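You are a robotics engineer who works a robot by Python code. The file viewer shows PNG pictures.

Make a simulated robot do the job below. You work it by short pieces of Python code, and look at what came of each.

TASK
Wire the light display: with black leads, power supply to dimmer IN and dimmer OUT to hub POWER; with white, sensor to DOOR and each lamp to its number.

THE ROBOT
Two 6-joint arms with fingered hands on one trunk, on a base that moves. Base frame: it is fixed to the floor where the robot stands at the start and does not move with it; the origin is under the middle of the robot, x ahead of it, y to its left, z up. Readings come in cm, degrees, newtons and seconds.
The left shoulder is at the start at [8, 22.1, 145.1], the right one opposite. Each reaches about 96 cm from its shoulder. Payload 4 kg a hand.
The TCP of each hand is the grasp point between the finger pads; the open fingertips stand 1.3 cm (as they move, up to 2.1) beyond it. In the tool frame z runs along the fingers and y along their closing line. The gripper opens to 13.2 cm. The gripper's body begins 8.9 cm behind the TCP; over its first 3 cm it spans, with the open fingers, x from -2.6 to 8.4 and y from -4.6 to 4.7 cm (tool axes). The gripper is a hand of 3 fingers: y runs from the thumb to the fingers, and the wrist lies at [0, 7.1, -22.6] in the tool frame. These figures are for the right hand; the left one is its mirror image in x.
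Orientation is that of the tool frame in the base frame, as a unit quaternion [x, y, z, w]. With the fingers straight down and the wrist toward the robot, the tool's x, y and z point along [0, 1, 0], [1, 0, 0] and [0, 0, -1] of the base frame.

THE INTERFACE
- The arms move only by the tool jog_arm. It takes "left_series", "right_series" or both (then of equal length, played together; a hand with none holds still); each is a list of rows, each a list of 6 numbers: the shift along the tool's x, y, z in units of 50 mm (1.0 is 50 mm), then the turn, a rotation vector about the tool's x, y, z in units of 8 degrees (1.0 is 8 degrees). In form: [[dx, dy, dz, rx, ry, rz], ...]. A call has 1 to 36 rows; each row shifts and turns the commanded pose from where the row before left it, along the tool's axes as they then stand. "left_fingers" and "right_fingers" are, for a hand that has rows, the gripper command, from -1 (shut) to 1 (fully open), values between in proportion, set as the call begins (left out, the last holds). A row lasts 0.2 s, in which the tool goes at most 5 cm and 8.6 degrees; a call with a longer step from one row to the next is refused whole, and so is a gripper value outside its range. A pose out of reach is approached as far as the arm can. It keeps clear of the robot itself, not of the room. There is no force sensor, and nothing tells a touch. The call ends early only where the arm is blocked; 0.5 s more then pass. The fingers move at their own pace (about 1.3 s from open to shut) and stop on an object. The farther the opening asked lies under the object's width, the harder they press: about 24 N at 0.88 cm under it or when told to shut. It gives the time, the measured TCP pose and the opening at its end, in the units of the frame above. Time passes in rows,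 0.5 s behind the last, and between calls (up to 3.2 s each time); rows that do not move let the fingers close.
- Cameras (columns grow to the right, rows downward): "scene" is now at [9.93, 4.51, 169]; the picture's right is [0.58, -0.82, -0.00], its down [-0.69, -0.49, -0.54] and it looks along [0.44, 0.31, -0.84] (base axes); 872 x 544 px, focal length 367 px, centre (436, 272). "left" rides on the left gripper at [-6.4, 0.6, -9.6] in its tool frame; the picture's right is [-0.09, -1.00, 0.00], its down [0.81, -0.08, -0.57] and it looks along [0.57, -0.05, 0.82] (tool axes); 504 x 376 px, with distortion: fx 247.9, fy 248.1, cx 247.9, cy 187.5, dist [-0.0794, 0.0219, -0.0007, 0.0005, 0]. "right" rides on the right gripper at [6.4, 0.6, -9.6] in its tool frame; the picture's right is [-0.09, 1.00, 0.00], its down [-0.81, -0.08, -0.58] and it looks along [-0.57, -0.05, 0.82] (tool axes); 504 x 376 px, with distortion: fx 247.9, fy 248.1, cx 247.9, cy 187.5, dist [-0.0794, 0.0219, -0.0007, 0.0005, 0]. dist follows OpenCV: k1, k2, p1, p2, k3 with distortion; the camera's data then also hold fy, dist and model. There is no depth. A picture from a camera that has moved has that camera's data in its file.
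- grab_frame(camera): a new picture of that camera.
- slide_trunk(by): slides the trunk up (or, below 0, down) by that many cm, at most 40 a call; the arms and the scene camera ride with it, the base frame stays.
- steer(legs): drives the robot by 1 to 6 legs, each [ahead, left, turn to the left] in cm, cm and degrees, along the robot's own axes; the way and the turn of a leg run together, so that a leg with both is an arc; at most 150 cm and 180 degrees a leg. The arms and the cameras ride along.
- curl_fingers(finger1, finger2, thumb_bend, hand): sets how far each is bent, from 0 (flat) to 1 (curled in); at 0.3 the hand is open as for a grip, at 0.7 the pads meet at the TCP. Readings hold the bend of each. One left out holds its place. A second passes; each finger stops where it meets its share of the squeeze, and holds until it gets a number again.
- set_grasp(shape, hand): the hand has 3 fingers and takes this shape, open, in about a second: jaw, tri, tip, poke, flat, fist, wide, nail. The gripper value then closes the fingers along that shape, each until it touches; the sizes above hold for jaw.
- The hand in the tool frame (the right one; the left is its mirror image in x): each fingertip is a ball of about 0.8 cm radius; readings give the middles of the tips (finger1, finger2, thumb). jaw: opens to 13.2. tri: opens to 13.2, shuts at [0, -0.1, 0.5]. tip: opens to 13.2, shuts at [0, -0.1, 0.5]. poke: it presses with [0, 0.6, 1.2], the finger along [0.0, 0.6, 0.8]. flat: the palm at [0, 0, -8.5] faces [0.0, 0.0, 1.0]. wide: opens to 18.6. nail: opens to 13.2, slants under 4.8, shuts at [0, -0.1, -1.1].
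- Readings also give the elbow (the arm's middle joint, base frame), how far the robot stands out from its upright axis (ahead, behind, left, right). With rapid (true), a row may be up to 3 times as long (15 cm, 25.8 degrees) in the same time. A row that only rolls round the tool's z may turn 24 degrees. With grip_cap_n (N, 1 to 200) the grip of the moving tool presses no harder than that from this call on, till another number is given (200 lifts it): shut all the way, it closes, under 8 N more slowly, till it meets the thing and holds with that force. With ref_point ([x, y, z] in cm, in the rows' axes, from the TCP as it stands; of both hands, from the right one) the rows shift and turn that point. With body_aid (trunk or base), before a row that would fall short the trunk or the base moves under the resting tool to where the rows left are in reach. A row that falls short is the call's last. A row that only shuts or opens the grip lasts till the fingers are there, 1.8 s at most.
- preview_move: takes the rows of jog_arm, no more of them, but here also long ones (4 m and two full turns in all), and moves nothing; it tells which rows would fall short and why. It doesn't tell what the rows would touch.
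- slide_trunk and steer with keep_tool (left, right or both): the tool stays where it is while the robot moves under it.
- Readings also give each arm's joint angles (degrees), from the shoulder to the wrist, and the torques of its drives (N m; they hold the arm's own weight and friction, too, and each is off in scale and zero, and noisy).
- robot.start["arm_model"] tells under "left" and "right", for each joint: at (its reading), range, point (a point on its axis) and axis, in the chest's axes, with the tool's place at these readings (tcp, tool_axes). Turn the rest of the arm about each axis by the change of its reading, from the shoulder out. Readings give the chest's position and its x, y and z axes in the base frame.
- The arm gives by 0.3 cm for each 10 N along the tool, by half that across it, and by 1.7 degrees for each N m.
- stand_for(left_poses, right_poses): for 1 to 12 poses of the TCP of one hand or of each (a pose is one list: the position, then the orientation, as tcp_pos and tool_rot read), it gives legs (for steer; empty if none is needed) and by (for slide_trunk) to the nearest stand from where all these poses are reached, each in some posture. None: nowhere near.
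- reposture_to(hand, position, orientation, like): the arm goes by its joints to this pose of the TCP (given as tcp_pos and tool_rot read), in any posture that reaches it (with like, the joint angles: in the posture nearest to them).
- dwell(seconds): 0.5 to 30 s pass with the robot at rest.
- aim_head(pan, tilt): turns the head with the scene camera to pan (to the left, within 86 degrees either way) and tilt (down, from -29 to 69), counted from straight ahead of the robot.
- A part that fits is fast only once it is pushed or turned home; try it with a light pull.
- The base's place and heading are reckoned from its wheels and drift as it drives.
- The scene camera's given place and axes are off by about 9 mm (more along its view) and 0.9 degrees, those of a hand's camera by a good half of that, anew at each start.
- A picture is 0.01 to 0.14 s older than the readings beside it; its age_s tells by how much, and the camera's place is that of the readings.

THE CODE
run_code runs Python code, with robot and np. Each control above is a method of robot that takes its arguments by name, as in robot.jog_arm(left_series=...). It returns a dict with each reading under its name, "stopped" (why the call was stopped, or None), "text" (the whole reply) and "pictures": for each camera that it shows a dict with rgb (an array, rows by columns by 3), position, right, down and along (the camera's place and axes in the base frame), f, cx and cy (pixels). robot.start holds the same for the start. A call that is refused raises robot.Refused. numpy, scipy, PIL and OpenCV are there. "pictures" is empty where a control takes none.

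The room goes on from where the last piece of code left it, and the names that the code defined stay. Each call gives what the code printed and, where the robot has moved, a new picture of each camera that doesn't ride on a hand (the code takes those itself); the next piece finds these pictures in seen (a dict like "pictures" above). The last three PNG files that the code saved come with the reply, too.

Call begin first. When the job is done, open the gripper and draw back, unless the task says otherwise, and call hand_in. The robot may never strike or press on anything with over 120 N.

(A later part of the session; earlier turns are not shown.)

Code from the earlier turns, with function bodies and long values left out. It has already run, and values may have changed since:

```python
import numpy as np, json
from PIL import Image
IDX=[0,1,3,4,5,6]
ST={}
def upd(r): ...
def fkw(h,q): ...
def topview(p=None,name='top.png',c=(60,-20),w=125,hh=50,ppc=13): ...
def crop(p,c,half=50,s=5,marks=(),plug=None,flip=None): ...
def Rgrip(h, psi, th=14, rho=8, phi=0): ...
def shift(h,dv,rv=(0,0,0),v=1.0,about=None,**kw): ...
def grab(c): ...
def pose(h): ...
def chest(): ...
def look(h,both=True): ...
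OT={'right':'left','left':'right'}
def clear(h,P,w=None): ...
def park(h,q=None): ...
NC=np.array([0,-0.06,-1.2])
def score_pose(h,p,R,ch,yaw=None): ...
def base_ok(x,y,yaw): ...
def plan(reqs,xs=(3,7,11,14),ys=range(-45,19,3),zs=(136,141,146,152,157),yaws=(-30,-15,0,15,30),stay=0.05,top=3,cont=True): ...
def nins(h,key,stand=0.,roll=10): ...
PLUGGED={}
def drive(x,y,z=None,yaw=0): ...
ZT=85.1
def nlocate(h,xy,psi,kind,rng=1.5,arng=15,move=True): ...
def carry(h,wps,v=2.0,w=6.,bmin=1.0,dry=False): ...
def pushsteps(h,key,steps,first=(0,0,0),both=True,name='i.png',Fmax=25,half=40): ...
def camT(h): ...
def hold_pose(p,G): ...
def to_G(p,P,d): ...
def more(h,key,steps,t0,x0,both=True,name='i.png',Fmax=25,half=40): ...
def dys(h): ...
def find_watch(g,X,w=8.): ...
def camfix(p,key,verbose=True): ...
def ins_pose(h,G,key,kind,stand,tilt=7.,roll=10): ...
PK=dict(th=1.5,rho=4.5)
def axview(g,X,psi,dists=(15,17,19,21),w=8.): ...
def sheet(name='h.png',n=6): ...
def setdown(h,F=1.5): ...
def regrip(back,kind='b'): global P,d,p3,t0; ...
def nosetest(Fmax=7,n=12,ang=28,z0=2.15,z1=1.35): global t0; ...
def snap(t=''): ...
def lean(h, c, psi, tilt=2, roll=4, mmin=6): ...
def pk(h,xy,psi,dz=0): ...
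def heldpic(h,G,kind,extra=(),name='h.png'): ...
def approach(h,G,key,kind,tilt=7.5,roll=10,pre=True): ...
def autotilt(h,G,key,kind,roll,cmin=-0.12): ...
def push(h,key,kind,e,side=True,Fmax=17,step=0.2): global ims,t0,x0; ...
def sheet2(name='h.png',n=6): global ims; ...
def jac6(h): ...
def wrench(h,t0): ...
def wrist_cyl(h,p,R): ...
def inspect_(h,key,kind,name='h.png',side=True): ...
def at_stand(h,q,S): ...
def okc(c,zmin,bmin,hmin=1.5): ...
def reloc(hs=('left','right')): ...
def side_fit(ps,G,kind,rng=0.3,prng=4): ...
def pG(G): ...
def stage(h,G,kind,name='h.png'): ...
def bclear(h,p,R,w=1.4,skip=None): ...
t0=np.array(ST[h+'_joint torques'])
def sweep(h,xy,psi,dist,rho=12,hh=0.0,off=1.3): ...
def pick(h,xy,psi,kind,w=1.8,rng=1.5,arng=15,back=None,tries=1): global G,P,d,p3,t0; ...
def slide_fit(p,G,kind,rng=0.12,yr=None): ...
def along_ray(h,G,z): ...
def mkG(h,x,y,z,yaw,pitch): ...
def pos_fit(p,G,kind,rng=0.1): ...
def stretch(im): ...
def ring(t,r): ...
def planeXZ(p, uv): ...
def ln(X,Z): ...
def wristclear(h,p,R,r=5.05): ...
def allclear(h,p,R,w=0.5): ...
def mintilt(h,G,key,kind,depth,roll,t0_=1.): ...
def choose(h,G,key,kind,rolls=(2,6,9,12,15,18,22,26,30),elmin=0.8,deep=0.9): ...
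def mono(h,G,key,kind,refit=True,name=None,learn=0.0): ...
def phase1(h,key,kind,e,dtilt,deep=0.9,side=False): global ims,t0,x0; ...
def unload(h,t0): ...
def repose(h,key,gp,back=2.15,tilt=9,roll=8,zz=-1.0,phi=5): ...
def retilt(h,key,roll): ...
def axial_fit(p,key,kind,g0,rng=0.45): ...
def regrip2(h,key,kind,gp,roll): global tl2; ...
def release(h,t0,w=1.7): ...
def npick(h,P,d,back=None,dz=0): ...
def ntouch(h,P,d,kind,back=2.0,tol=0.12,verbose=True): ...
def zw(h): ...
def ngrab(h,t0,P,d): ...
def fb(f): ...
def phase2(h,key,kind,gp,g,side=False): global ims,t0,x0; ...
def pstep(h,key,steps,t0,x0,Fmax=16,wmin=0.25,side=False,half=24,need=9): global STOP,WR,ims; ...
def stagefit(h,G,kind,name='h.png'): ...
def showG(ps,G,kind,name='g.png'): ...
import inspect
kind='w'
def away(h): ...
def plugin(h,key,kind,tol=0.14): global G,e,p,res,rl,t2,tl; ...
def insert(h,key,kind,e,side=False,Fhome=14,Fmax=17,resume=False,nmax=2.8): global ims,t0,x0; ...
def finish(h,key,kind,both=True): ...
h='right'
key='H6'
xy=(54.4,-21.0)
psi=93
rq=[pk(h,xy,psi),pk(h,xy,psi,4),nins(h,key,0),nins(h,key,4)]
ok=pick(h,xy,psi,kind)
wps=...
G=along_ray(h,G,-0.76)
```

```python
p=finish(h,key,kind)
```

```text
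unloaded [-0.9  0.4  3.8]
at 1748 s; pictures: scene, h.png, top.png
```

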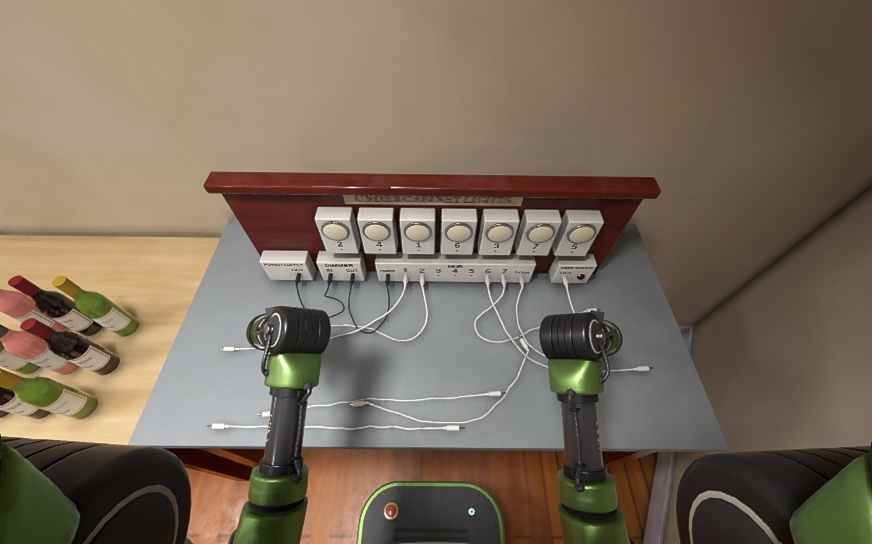

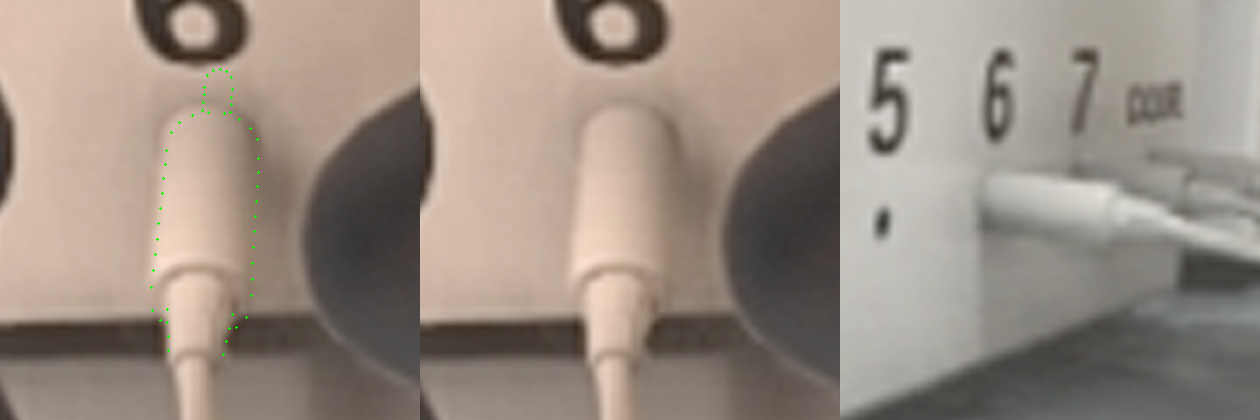

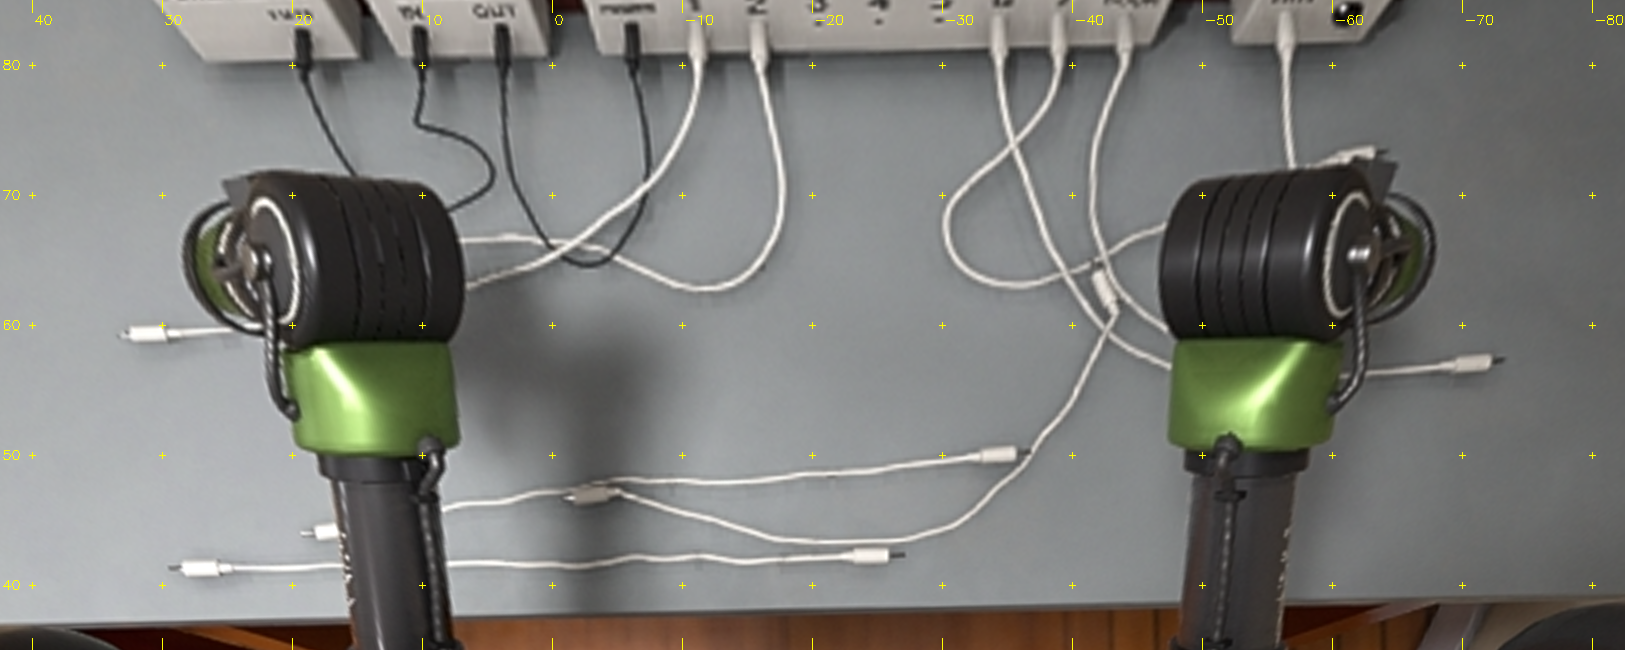

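```python
h='left'
for xy_ in [(55,-39),(44,-46.5)]:
    R=Rgrip(h,-57,0,12,0);print(score_pose(h,np.array([*xy_,ZT+1.05])-R@NC,R,chest()[0]))
print(clear('right',[pose('right')]))
QR=[-3,-35,0,130,-45,-92,-75];print(fkw('right',np.array(QR,float))[0]);QR=[-3,-45,0,130,-45,-92,-75];print(fkw('right',np.array(QR,float))[0])
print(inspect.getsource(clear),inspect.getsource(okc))
```

```text
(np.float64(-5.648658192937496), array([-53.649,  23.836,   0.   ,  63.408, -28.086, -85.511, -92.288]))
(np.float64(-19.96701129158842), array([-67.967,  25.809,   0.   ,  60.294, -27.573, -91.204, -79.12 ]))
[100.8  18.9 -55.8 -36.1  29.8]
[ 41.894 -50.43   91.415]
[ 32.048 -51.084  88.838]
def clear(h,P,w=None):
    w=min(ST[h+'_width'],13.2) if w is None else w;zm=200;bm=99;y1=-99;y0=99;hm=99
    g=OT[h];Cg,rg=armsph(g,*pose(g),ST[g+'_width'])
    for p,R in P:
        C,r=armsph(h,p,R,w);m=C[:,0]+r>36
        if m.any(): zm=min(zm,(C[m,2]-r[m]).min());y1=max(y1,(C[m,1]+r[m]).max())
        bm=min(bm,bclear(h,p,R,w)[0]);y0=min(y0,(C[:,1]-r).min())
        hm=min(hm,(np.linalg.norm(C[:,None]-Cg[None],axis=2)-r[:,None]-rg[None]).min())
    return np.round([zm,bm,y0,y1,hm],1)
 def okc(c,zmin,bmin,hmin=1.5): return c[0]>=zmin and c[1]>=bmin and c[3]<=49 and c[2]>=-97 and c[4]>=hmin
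at 1748 s; pictures: none, as the robot has not moved
```

```python
h='left';key='H3';xy=(50.2,-34.3);psi=-88
R=Rgrip(h,-57,0,12,0);sw=[(h,np.array([*xy_,ZT+1.05])-R@NC,R) for xy_ in [(56,-38.5),(44,-46.5)]]
rq=[pk(h,xy,psi),pk(h,xy,psi,4),nins(h,key,0),nins(h,key,4)]
print(plan(sw+rq,yaws=(-30,-15,0),ys=range(-48,-20,3)))
print(plan(rq,yaws=(-30,-15,0),ys=range(-48,-20,3)))
```

```text
[ 16.7   3.  -24.  146.  -30. ] [[-13, 12, 82, -27, -87, -104], [-31, 10, 84, -28, -96, -88], [-15, -6, 102, -24, -67, -135], [-15, -6, 108, -23, -73, -138], [14, 30, 60, -31, -90, -74], [13, 23, 72, -31, -94, -75]]
[ 18.6   3.  -27.  146.  -30. ] [[-10, 8, 86, -27, -86, -107], [-29, 6, 89, -28, -96, -90], [-12, -10, 105, -22, -66, -138], [-12, -9, 111, -21, -72, -141], [17, 29, 63, -31, -89, -77], [16, 22, 74, -31, -93, -78]]
[ 16.7   3.  -24.  152.  -30. ] [[-13, 13, 70, -28, -77, -99], [-31, 11, 72, -28, -86, -83], [-15, -6, 91, -26, -58, -130], [-15, -6, 98, -25, -64, -133], [14, 33, 45, -32, -80, -68], [13, 24, 59, -31, -85, -70]]
(3, -24, 146, -30)
[ 16.5  11.  -39.  146.    0. ] [[-31, -12, 107, -17, -62, -149], [-31, -12, 113, -16, -68, -151], [-7, 31, 59, -31, -85, -81], [-7, 23, 71, -31, -89, -83]]
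[ 17.3   7.  -39.  146.    0. ] [[-28, -7, 102, -14, -61, -153], [-28, -6, 108, -14, -68, -155], [-6, 41, 42, -31, -79, -78], [-7, 31, 59, -31, -85, -81]]
[ 16.5  11.  -39.  152.    0. ] [[-31, -11, 96, -19, -52, -145], [-31, -12, 104, -17, -59, -148], [-7, 34, 43, -32, -74, -75], [-7, 25, 59, -31, -80, -78]]
(11, -39, 146, 0)
at 1748 s; pictures: none, as the robot has not moved
```

```python
for st_ in [(11,-39,0),(11,-43,0),(11,-46,0),(7,-33,-15),(9,-36,-15),(11,-36,-15),(11,-40,-15)]:
    print(st_,base_ok(*st_),[round(score_pose(*r,(st_[0],st_[1],146.5),st_[2])[0]) for r in sw+rq])
```

```text
(11, -39, 0) True [15, -5, 17, 17, 31, 26]
(11, -43, 0) False [20, -1, 16, 14, 32, 28]
(11, -46, 0) False [24, 2, 9, 8, 34, 30]
(7, -33, -15) True [25, 6, 25, 25, 28, 24]
(9, -36, -15) True [27, 6, 27, 26, 27, 24]
(11, -36, -15) True [25, 3, 25, 25, 25, 22]
(11, -40, -15) True [30, 6, 23, 21, 27, 24]
at 1748 s; pictures: none, as the robot has not moved
```

```python
drive(9,-36,146.5,-15);print(reloc());p=topview();print(pose('left')[0],pose('right')[0])
```

```text
chest [  9.1 -36.1 146.4] -15.4
localize [-0.082  0.419 -0.02   0.067] n [3, 0] rms 0.06
[-0.082  0.419 -0.02   0.067]
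[ 60.452 -19.293 101.335] [ 44.664 -75.774 101.385]
at 1751 s; pictures: scene, top.png
```

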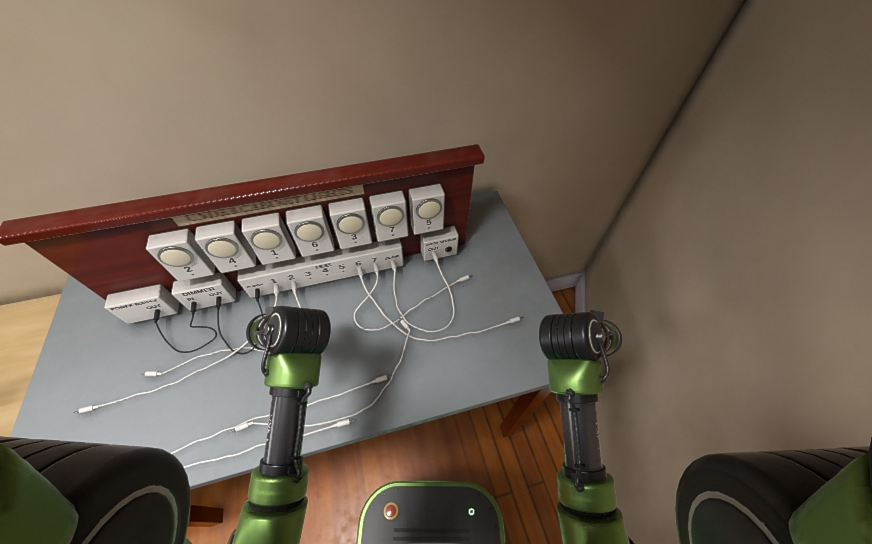

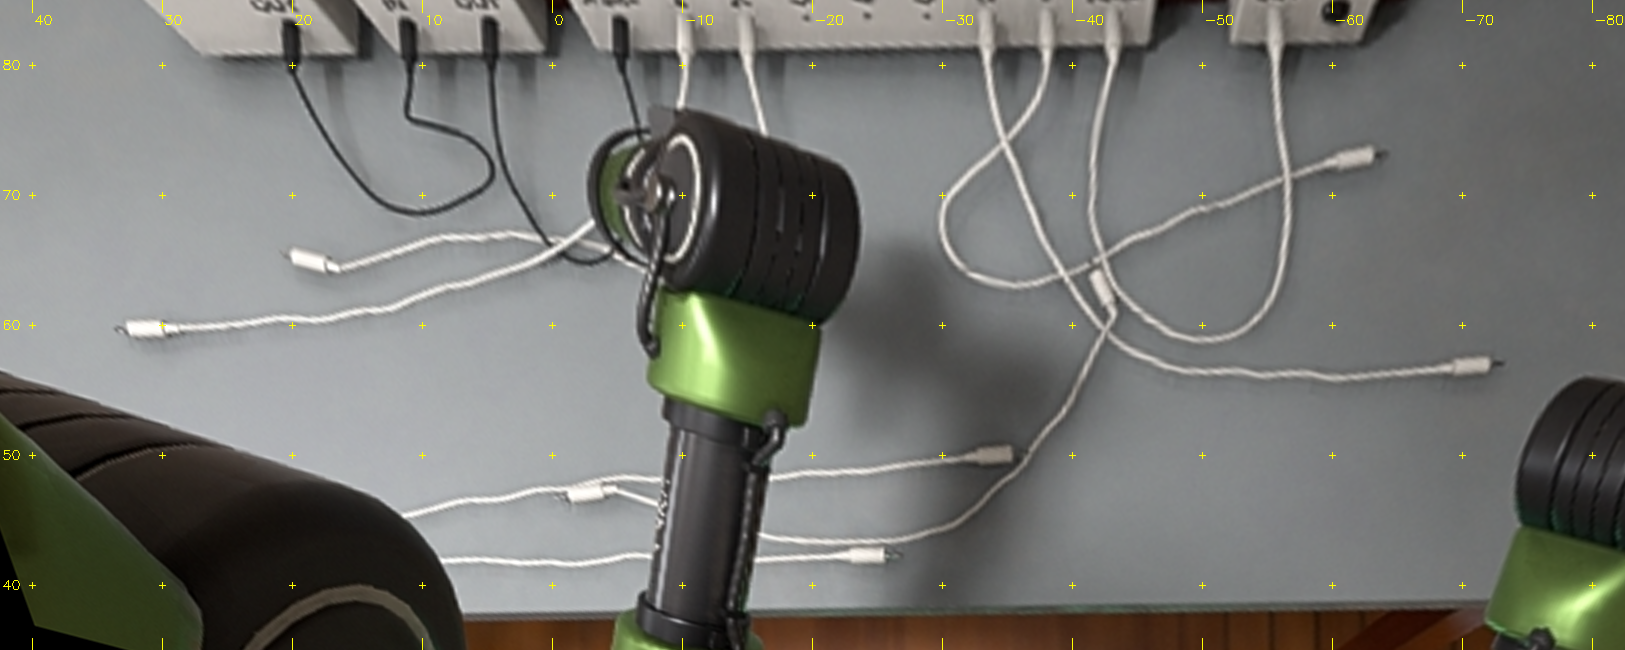

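```python
pa,pb=sweep('left',(53.7,-39.3),-57,11.5,hh=0.0,off=2.0)
Image.fromarray(np.hstack([pa['rgb'],pb['rgb']])).save('h.png')
park('left');upd(robot.dwell(seconds=.5));p=topview()
```

```text
[-0.7  0.6 -2.4] [86.64 86.7  86.12]
at 1771 s; pictures: scene, h.png, top.png
```

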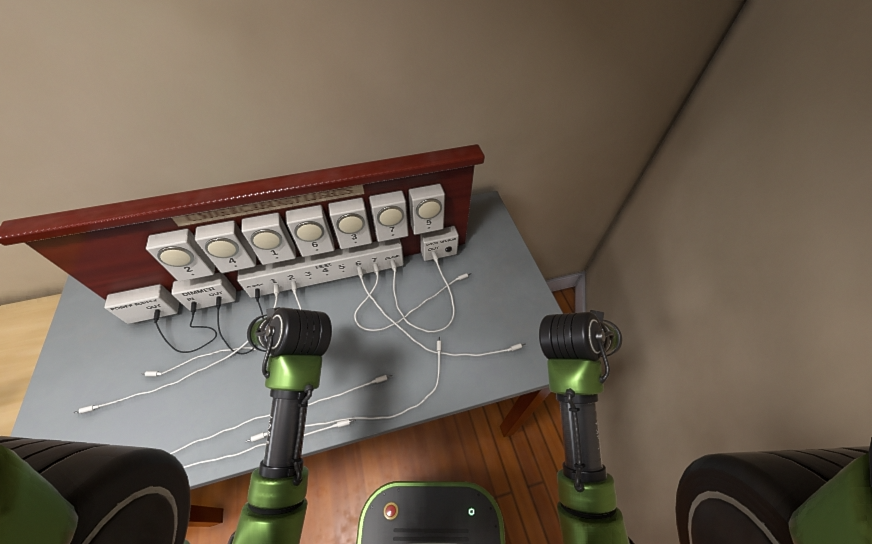

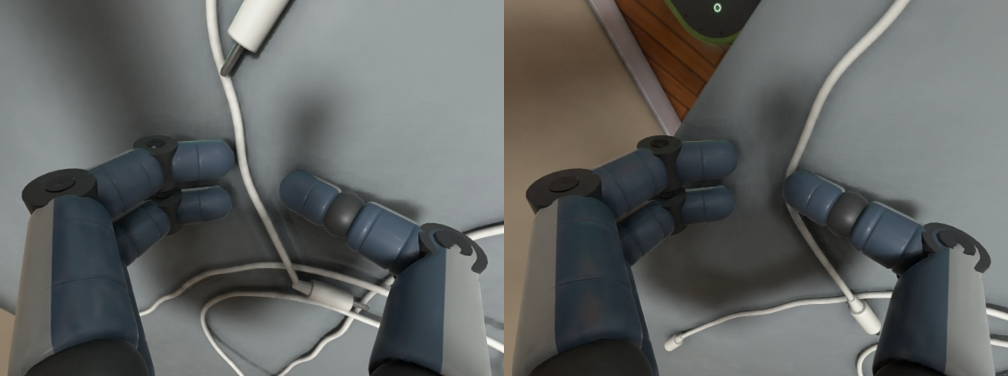

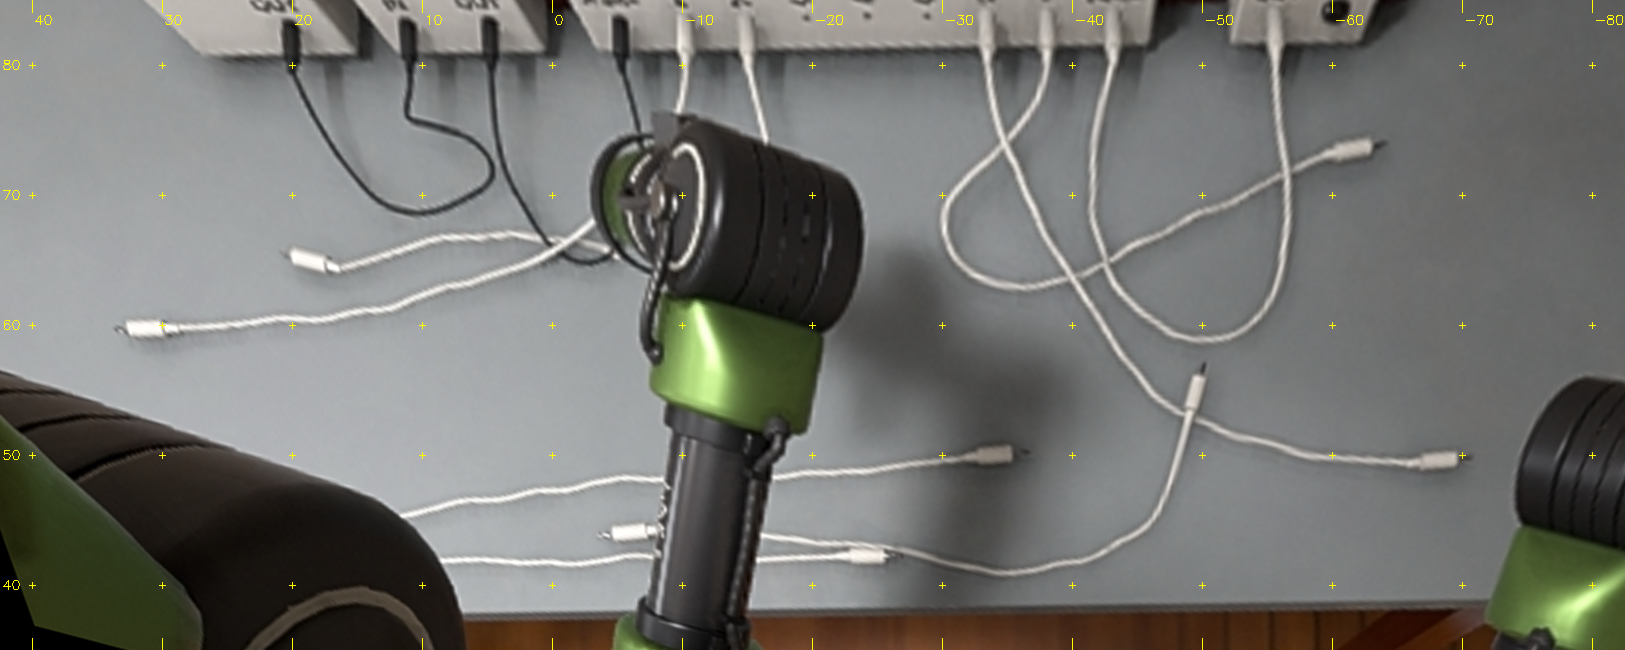

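```python
h='left';key='H3';xy=(50.0,-34.0);psi=-86
ok=pick(h,xy,psi,kind)
wps=[lean(h,(50.5,-33.5,91),-86),lean(h,(55,-30,93.5),-65),lean(h,(61,-26,94.5),-35),lean(h,(65,-23,94),-12),lean(h,(67,-22,93),0,tilt=5,roll=8)]
print(carry(h,wps,dry=True))
if ok: carry(h,wps);print(ST[h+'_width']);G=stage(h,G,kind,'s.png')
```

```text
plug [ 50.01 -35.54  85.66] psi -85.2 fit 35 clear (18.36, 2) margin 26
touch F [-3.1 -1.  -5.9] z [86.09 86.3  86.19] back 1.54 lat -0.15 dpsi 0.4 fit 35
touch F [-1.5 -1.4 -3.9] z [86.06 86.28 86.18] back 1.57 lat 0.04 dpsi 0.3 fit 32
touch F [-0.3 -0.6 -3.6] z [86.08 86.28 86.18] back 1.63 lat 0.05 dpsi 0.1 fit 34
touch F [-0.  -0.5 -3.6] z [86.17 86.38 86.17] back 1.67 lat 0.01 dpsi 0.4 fit 33
shut w 0.61 up w 0.49 dy 2.12 1.93
G [ 1.82 -0.29 -0.67] yaw -7.3 pitch 2.8
OK
(0, array([   2.598,    8.952,    0.   ,   95.421,  -33.522, -103.105,  -86.21 ]), array([ 90.1,   9. , -37.4, -11. ,  24.7]))
0.41
watch (21, 75, -0.8, 0, 56) m 14 [ 90.    1.4 -63.  -28.5   2.3]
prior G [ 1.89 -0.32 -0.46] yaw -7.3 pitch 2.8 | side G [ 1.72 -0.3  -0.66] yaw -7.3 pitch 1.3 [-0.26 -1.43  0.01] fit 24 w 0.42
at 1807 s; pictures: scene, h.png, s.png
```

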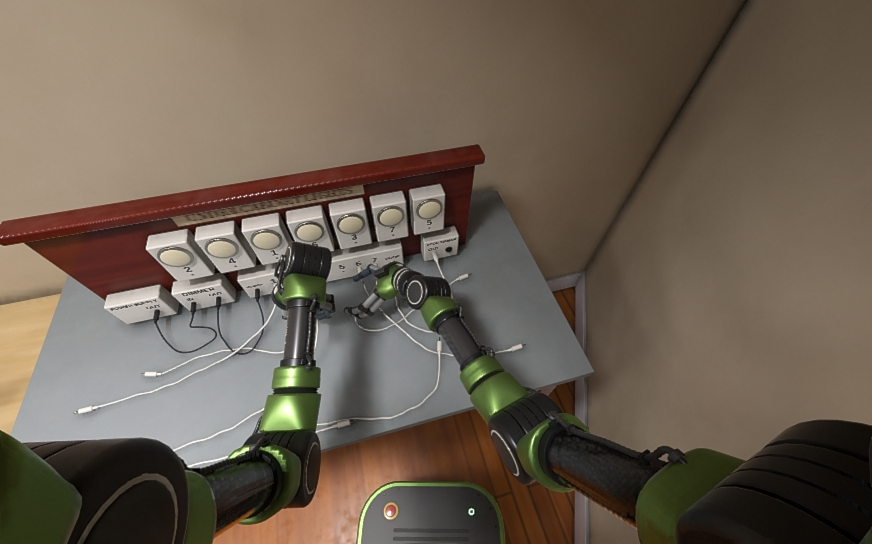

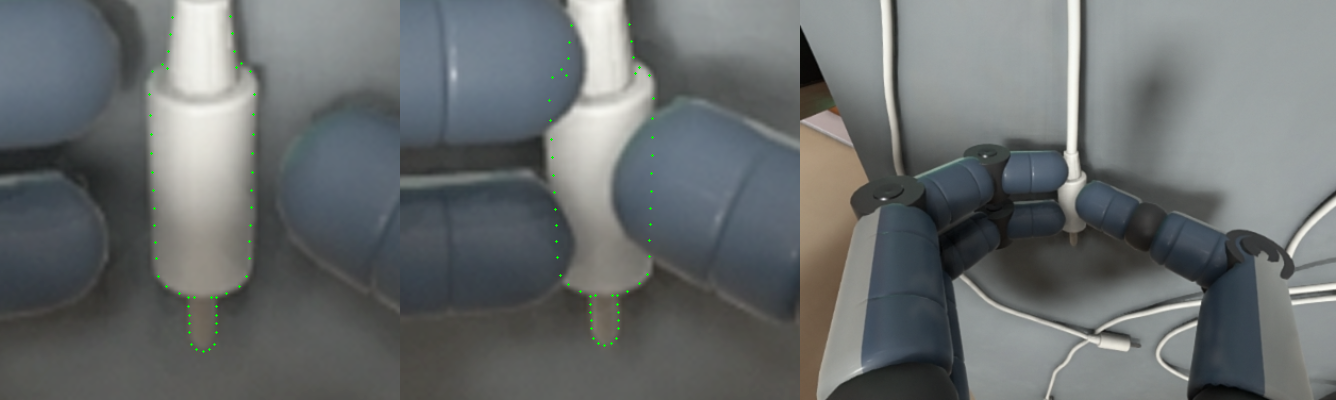

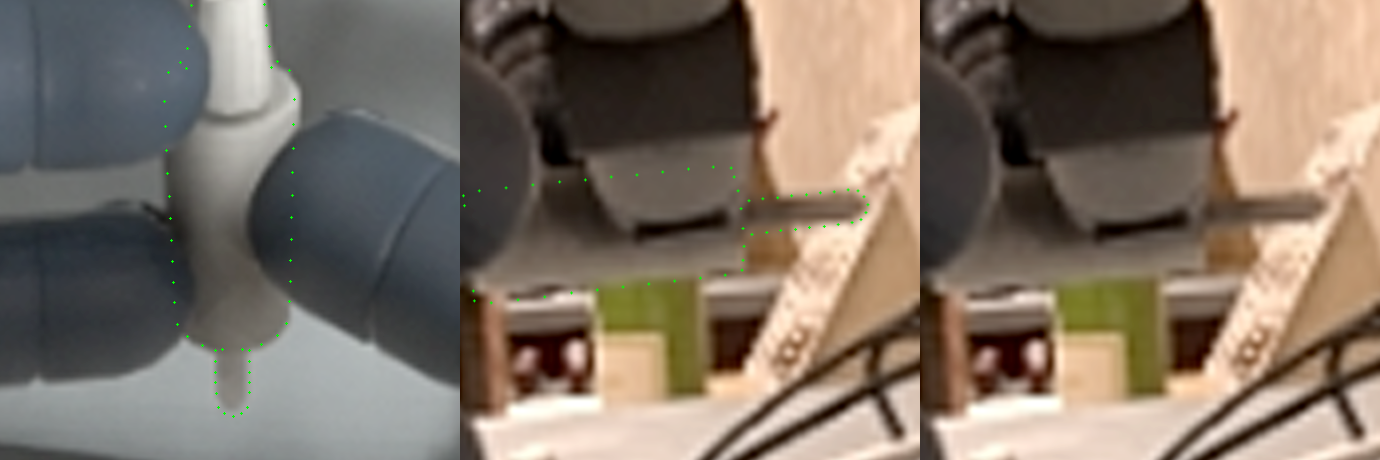

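```python
G=mkG(h,1.75,-0.3,-0.63,-6.3,2.6);G,x=pos_fit(look(h,False)[0],G,kind,0.05);print(pG(G));away(h);plugin(h,key,kind)
```

```text
G [ 1.76 -0.29 -0.63] yaw -6.3 pitch 2.6
tilt in, deep, roll (5.5, 7.25, 12, 'el 1.5 -> 3.2 margin 23')
seated clearance (-0.5, 16) open (-0.5, 16) margin 27 el 1.5
H3 gap,left,up [ 2.76 -0.09 -0.03] psi 0.1 el 1.7 dt [ 0.1   0.01 -0.01] 2 slide 0
H3 gap,left,up [ 1.41  0.17 -0.08] psi 0.1 el 1.6 dt [-0.04  0.01 -0.05] 1 slide [-0.01 -0.03]
H3 gap,left,up [ 0.55 -0.05 -0.01] psi 0.1 el 1.6 dt [-0.01  0.04 -0.02] 1 slide 0
H3 gap,left,up [0.3  0.11 0.  ] psi 0.1 el 1.6 dt [0.02 0.01 0.02] 1 slide 0
w 0.42
0.17 0.00|0.21 -0.10|F 0.4 -0.0 0.2 M-0.1 w0.42
0.15 0.00|0.48 -0.07|F 0.6 -0.0 -0.1 M0.4 w0.42
0.15 0.00|0.51 -0.09|F 0.9 0.1 -0.3 M0.4 w0.42
0.15 0.00|0.77 -0.17|F 1.8 1.1 -0.8 M0.7 w0.43
0.20 0.00|0.77 -0.08|F 3.8 2.1 -0.5 M0.4 w0.43
0.20 0.06|1.17 -0.07|F 2.6 1.0 1.2 M0.7 w0.43
0.20 -0.02|1.23 -0.12|F 4.7 1.0 -0.1 M0.5 w0.47
0.20 0.04|1.28 -0.19|F 6.9 0.5 0.9 M0.6 w0.47
0.20 -0.01|1.40 -0.10|F 9.8 0.0 -0.1 M0.5 w0.47
0.20 0.04|1.67 -0.06|F 8.3 0.0 1.2 M0.1 w0.48
0.20 -0.02|1.94 -0.04|F 9.8 -0.6 -1.5 M0.9 w0.48
0.20 0.10|1.99 -0.04|F 10.8 -0.4 0.0 M1.1 w0.50
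0.20 0.03|2.00 -0.04|F 16.6 -0.1 -0.8 M1.1 w0.47
('home', np.float64(1.6976927540791709))
at 1828 s; pictures: scene, a.png, h.png
```

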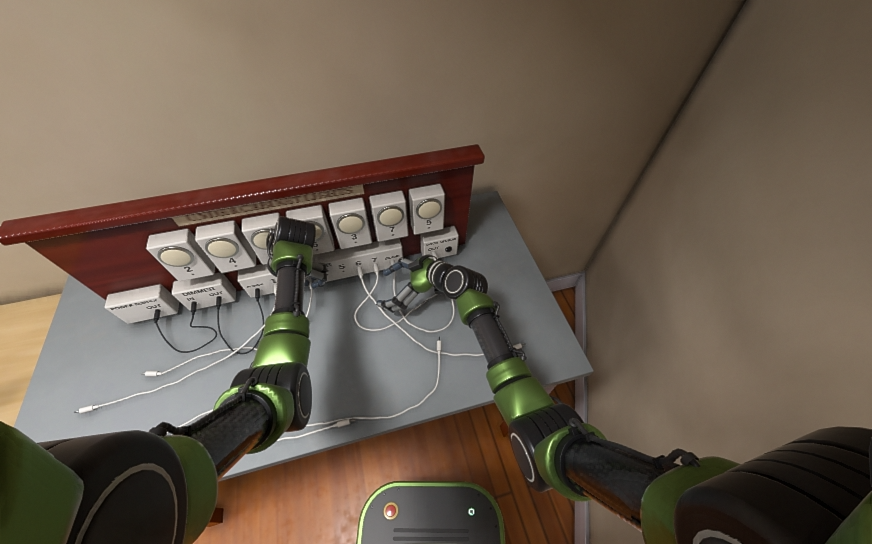

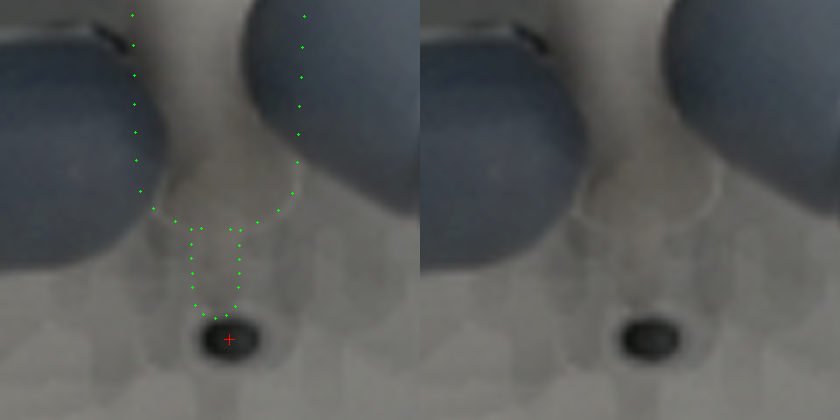

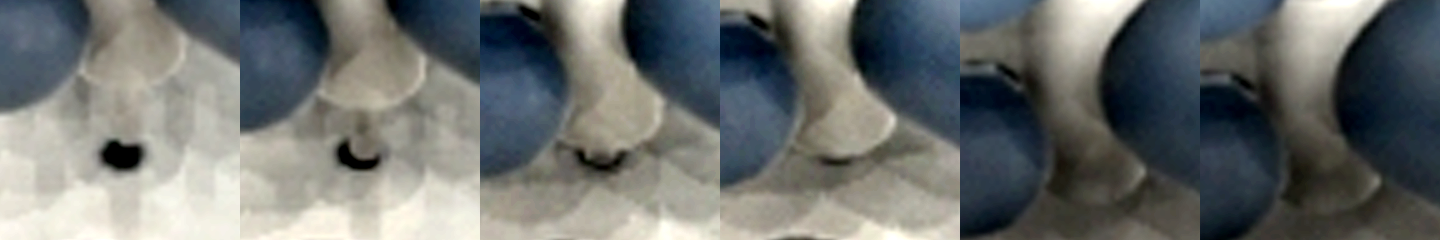

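```python
p=finish(h,key,kind)
```

```text
unloaded [ 1.  -1.   2.7]
at 1845 s; pictures: scene, h.png, top.png
```

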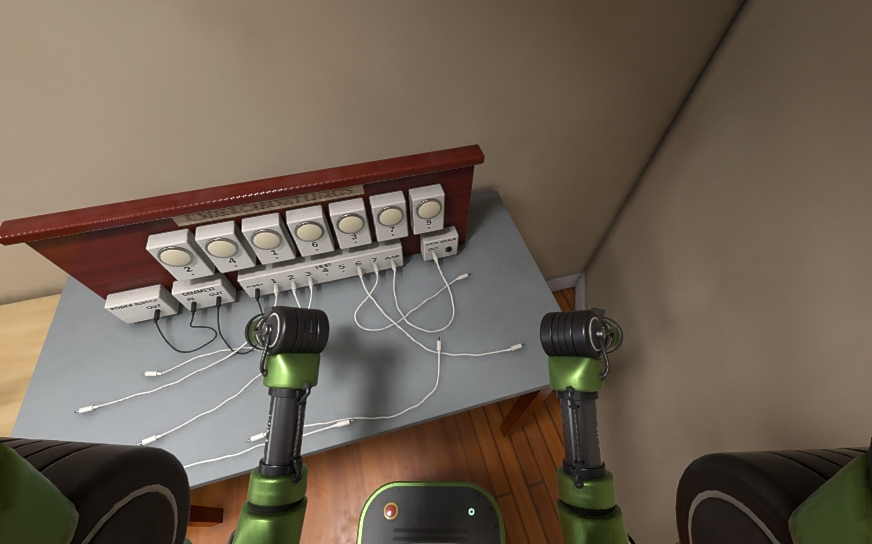

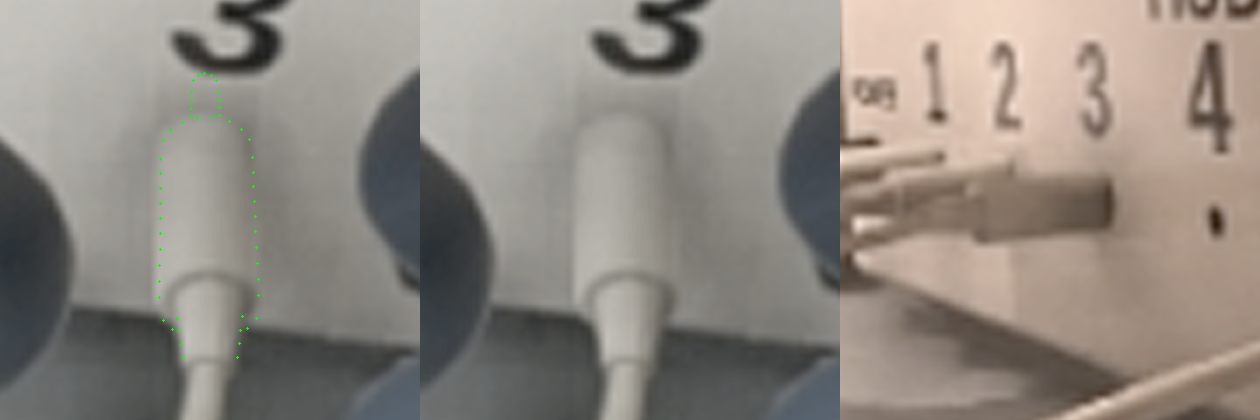

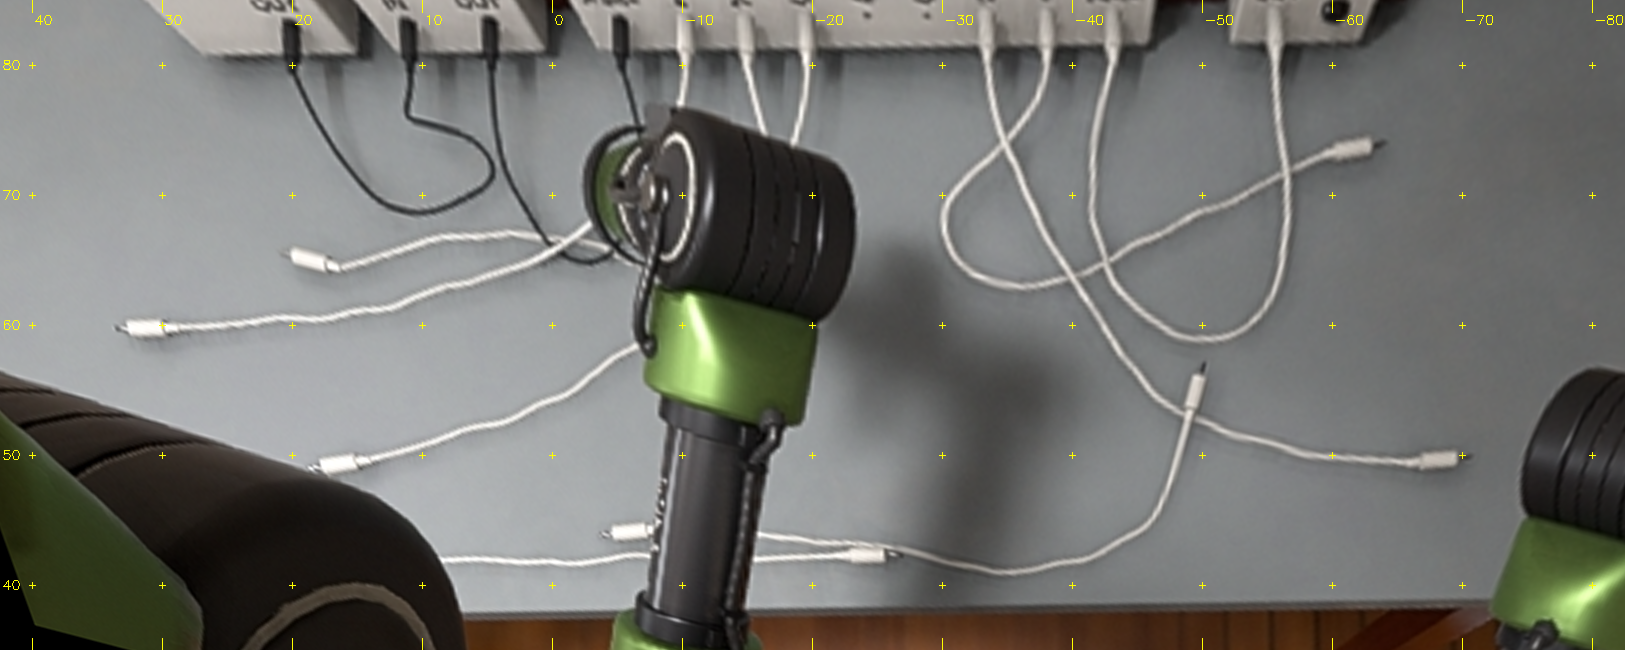

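```python
h='right'
for ps_ in (60,70,80):
    R=Rgrip(h,ps_,0,12,0);print(ps_,[round(score_pose(h,np.array([*xy_,ZT+1.05])-R@NC,R,chest()[0])[0]) for xy_ in [(53,-54.5),(46,-52.5)]])
pa,pb=sweep('right',(51.3,-54.0),74,5.0,hh=0.0,off=1.8)
Image.fromarray(np.hstack([pa['rgb'],pb['rgb']])).save('h.png')
park('right');upd(robot.dwell(seconds=.5));p=topview()
```

```text
60 [25, 20]
70 [21, 20]
80 [10, 15]
[-1.   1.5 -1.8] [86.44 86.55 86.08]
at 1865 s; pictures: scene, h.png, top.png
```

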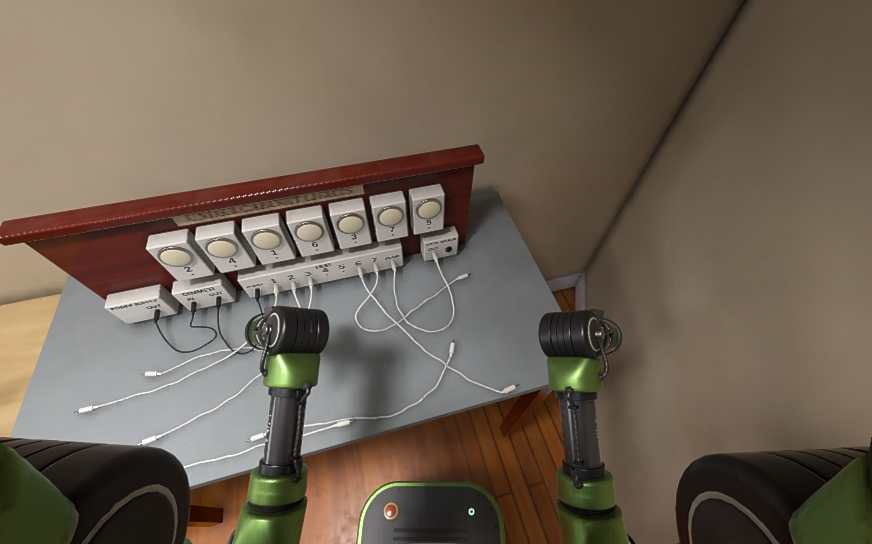

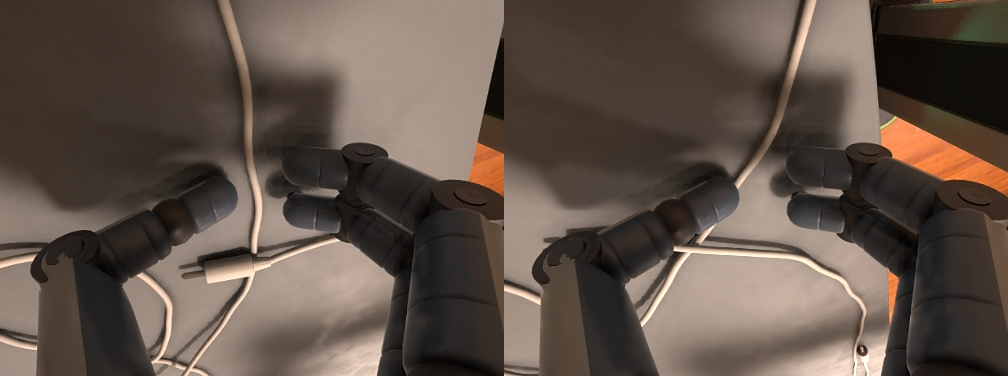

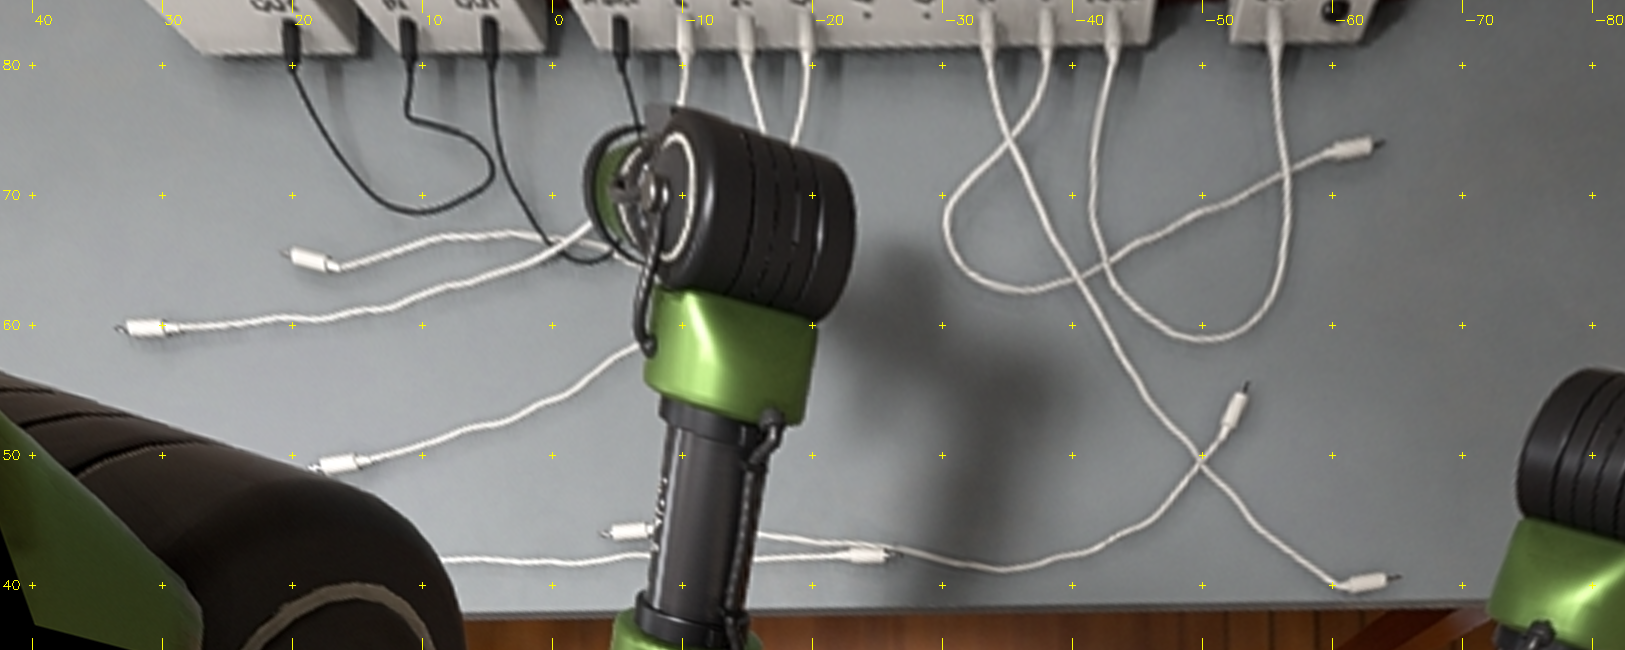

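```python
xy=(53.5,-52.6);psi=-26
for h,key in (('left','H4'),('right','H5')):
    rq=[pk(h,xy,psi),pk(h,xy,psi,4),nins(h,key,0),nins(h,key,4)];print(h,[(round(s_[0]),np.round(s_[1][IDX]).tolist()) for s_ in [score_pose(*r,chest()[0]) for r in rq]])
xy8=(42.3,-24.3)
for key in ('H4','H5'):
    h='left';rq=[pk(h,xy8,-88),pk(h,xy8,-88,4),nins(h,key,0,20),nins(h,key,4,20)];print(h,[(round(s_[0]),np.round(s_[1][IDX]).tolist()) for s_ in [score_pose(*r,chest()[0]) for r in rq]])
```

```text
left [(7, [-41.0, 17.0, 72.0, -35.0, -102.0, -70.0]), (7, [-41.0, 17.0, 80.0, -36.0, -108.0, -74.0]), (25, [3.0, 26.0, 67.0, -31.0, -90.0, -78.0]), (21, [2.0, 19.0, 77.0, -31.0, -94.0, -79.0])]
Traceback (most recent call last):
  File "code237", line 3, in <module>
    rq=[pk(h,xy,psi),pk(h,xy,psi,4),nins(h,key,0),nins(h,key,4)];print(h,[(round(s_[0]),np.round(s_[1][IDX]).tolist()) for s_ in [score_pose(*r,chest()[0]) for r in rq]])
                                                                                                 ~~~~~^^^^^
TypeError: 'NoneType' object is not subscriptable
at 1865 s; pictures: none, as the robot has not moved
```

```python
h='left';key='H4'
ok=pick(h,xy,psi,kind)
wps=[lean(h,(54,-52,90.5),-27),lean(h,(58,-44,93.5),-30),lean(h,(62,-35,94.5),-25),lean(h,(65,-29,94),-10),lean(h,(67,-26,93),0,tilt=5,roll=8)]
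print(carry(h,wps,dry=True))
if ok: carry(h,wps);print(ST[h+'_width']);G=stage(h,G,kind,'s.png')
```

```text
plug [ 54.46 -53.06  85.66] psi -26.3 fit 34 clear (18.75, 2) margin 7
touch F [-0.2 -0.6 -4. ] z [85.9  85.85 85.85] back 1.64 lat -0.19 dpsi -0.1 fit 36
shut w 0.68 up w 0.52 dy 2.18 2.16
G [ 1.94 -0.3  -0.84] yaw -6.4 pitch 2.8
OK
(0, array([  -2.368,   10.295,    0.   ,   93.64 ,  -33.593, -105.385,  -81.791]), array([ 89.6,   8.7, -61.1, -12.1,   8.8]))
0.52
watch (21, 75, -0.8, -2, 56) m 11 [ 90.    2.5 -64.6 -32.6   2.4]
prior G [ 2.09 -0.27 -0.71] yaw -6.4 pitch 2.8 | side G [ 1.92 -0.26 -0.87] yaw -6.4 pitch 3.8 [-0.23  0.96 -0.03] fit 19 w 0.57
at 1893 s; pictures: scene, h.png, s.png
```

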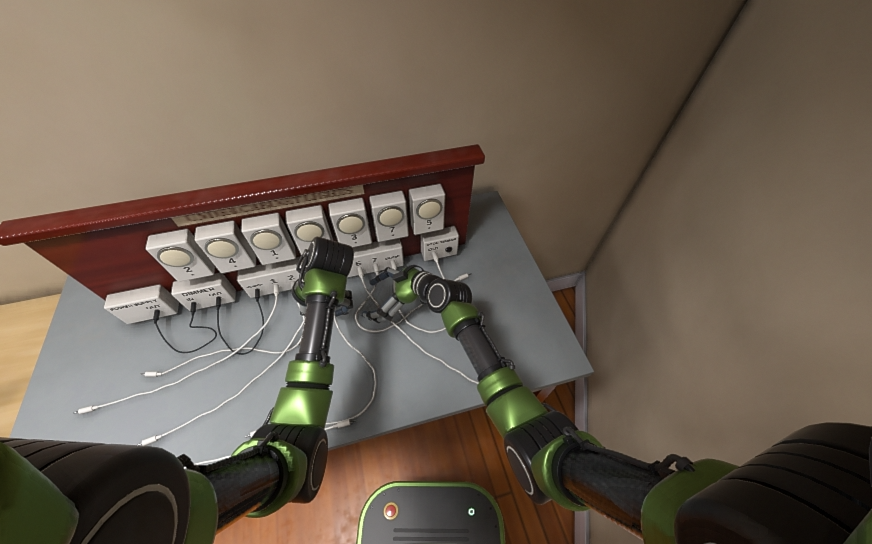

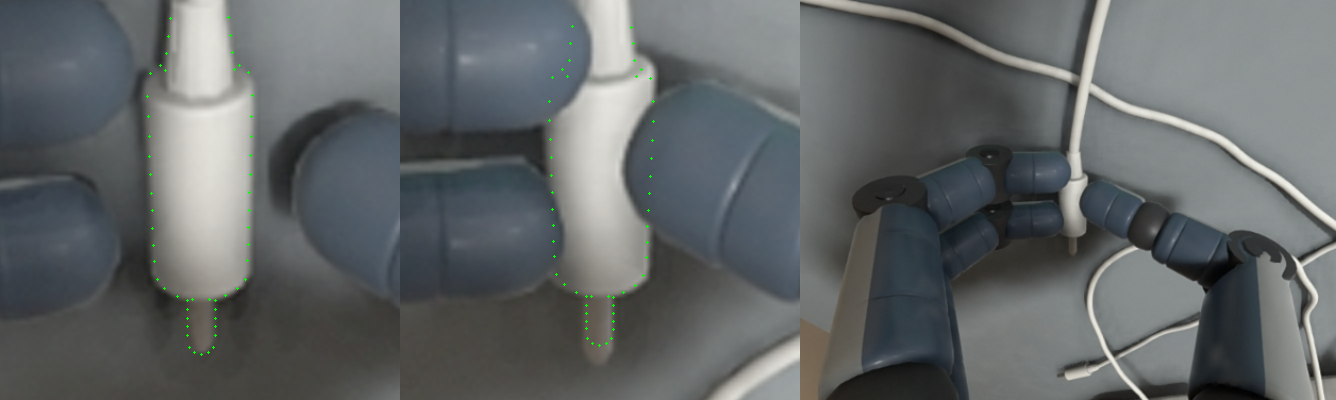

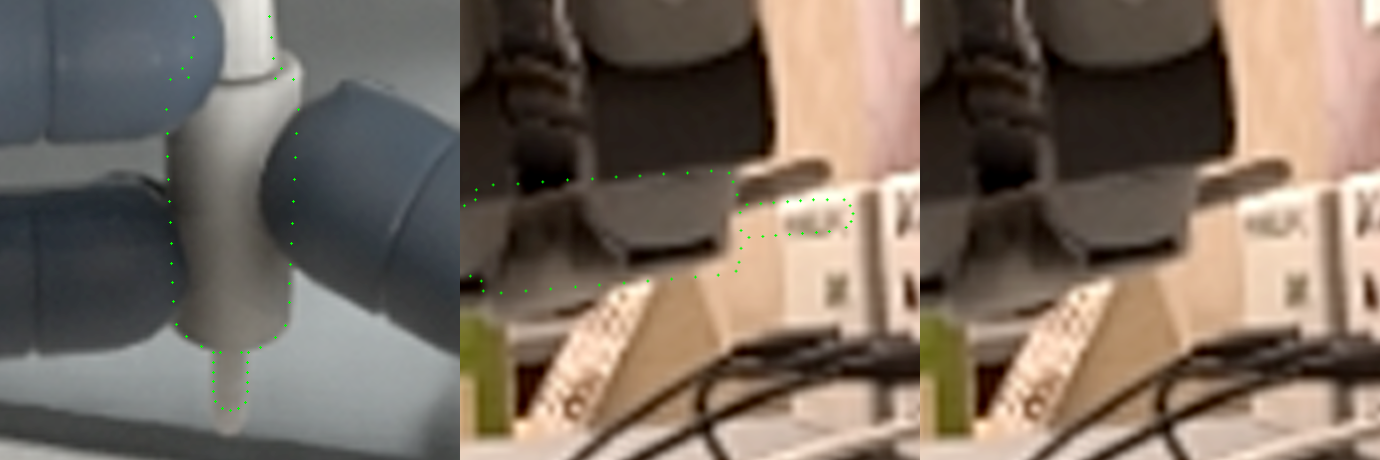

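```python
away(h)
R=Rgrip(h,-10,PK['th'],PK['rho'],PK['phi']);c_=np.array([57.5,-27,90.])
carry(h,[lean(h,(60,-27,92),-8),(c_-R@NC,R)]);setdown(h)
Image.fromarray(grab(h)['rgb']).save('a.png')
P,d,p2=nlocate(h,(58,-27.1),-10,kind,move=False,rng=2.0,arng=25)
Image.fromarray(crop(p2,P-d,60,4,plug=(P,d,kind))).save('h.png')
```

```text
plug [ 58.13 -27.02  85.66] psi 30.9 fit 14 clear (14.49, 8) margin -5
at 1906 s; pictures: scene, a.png, h.png
```

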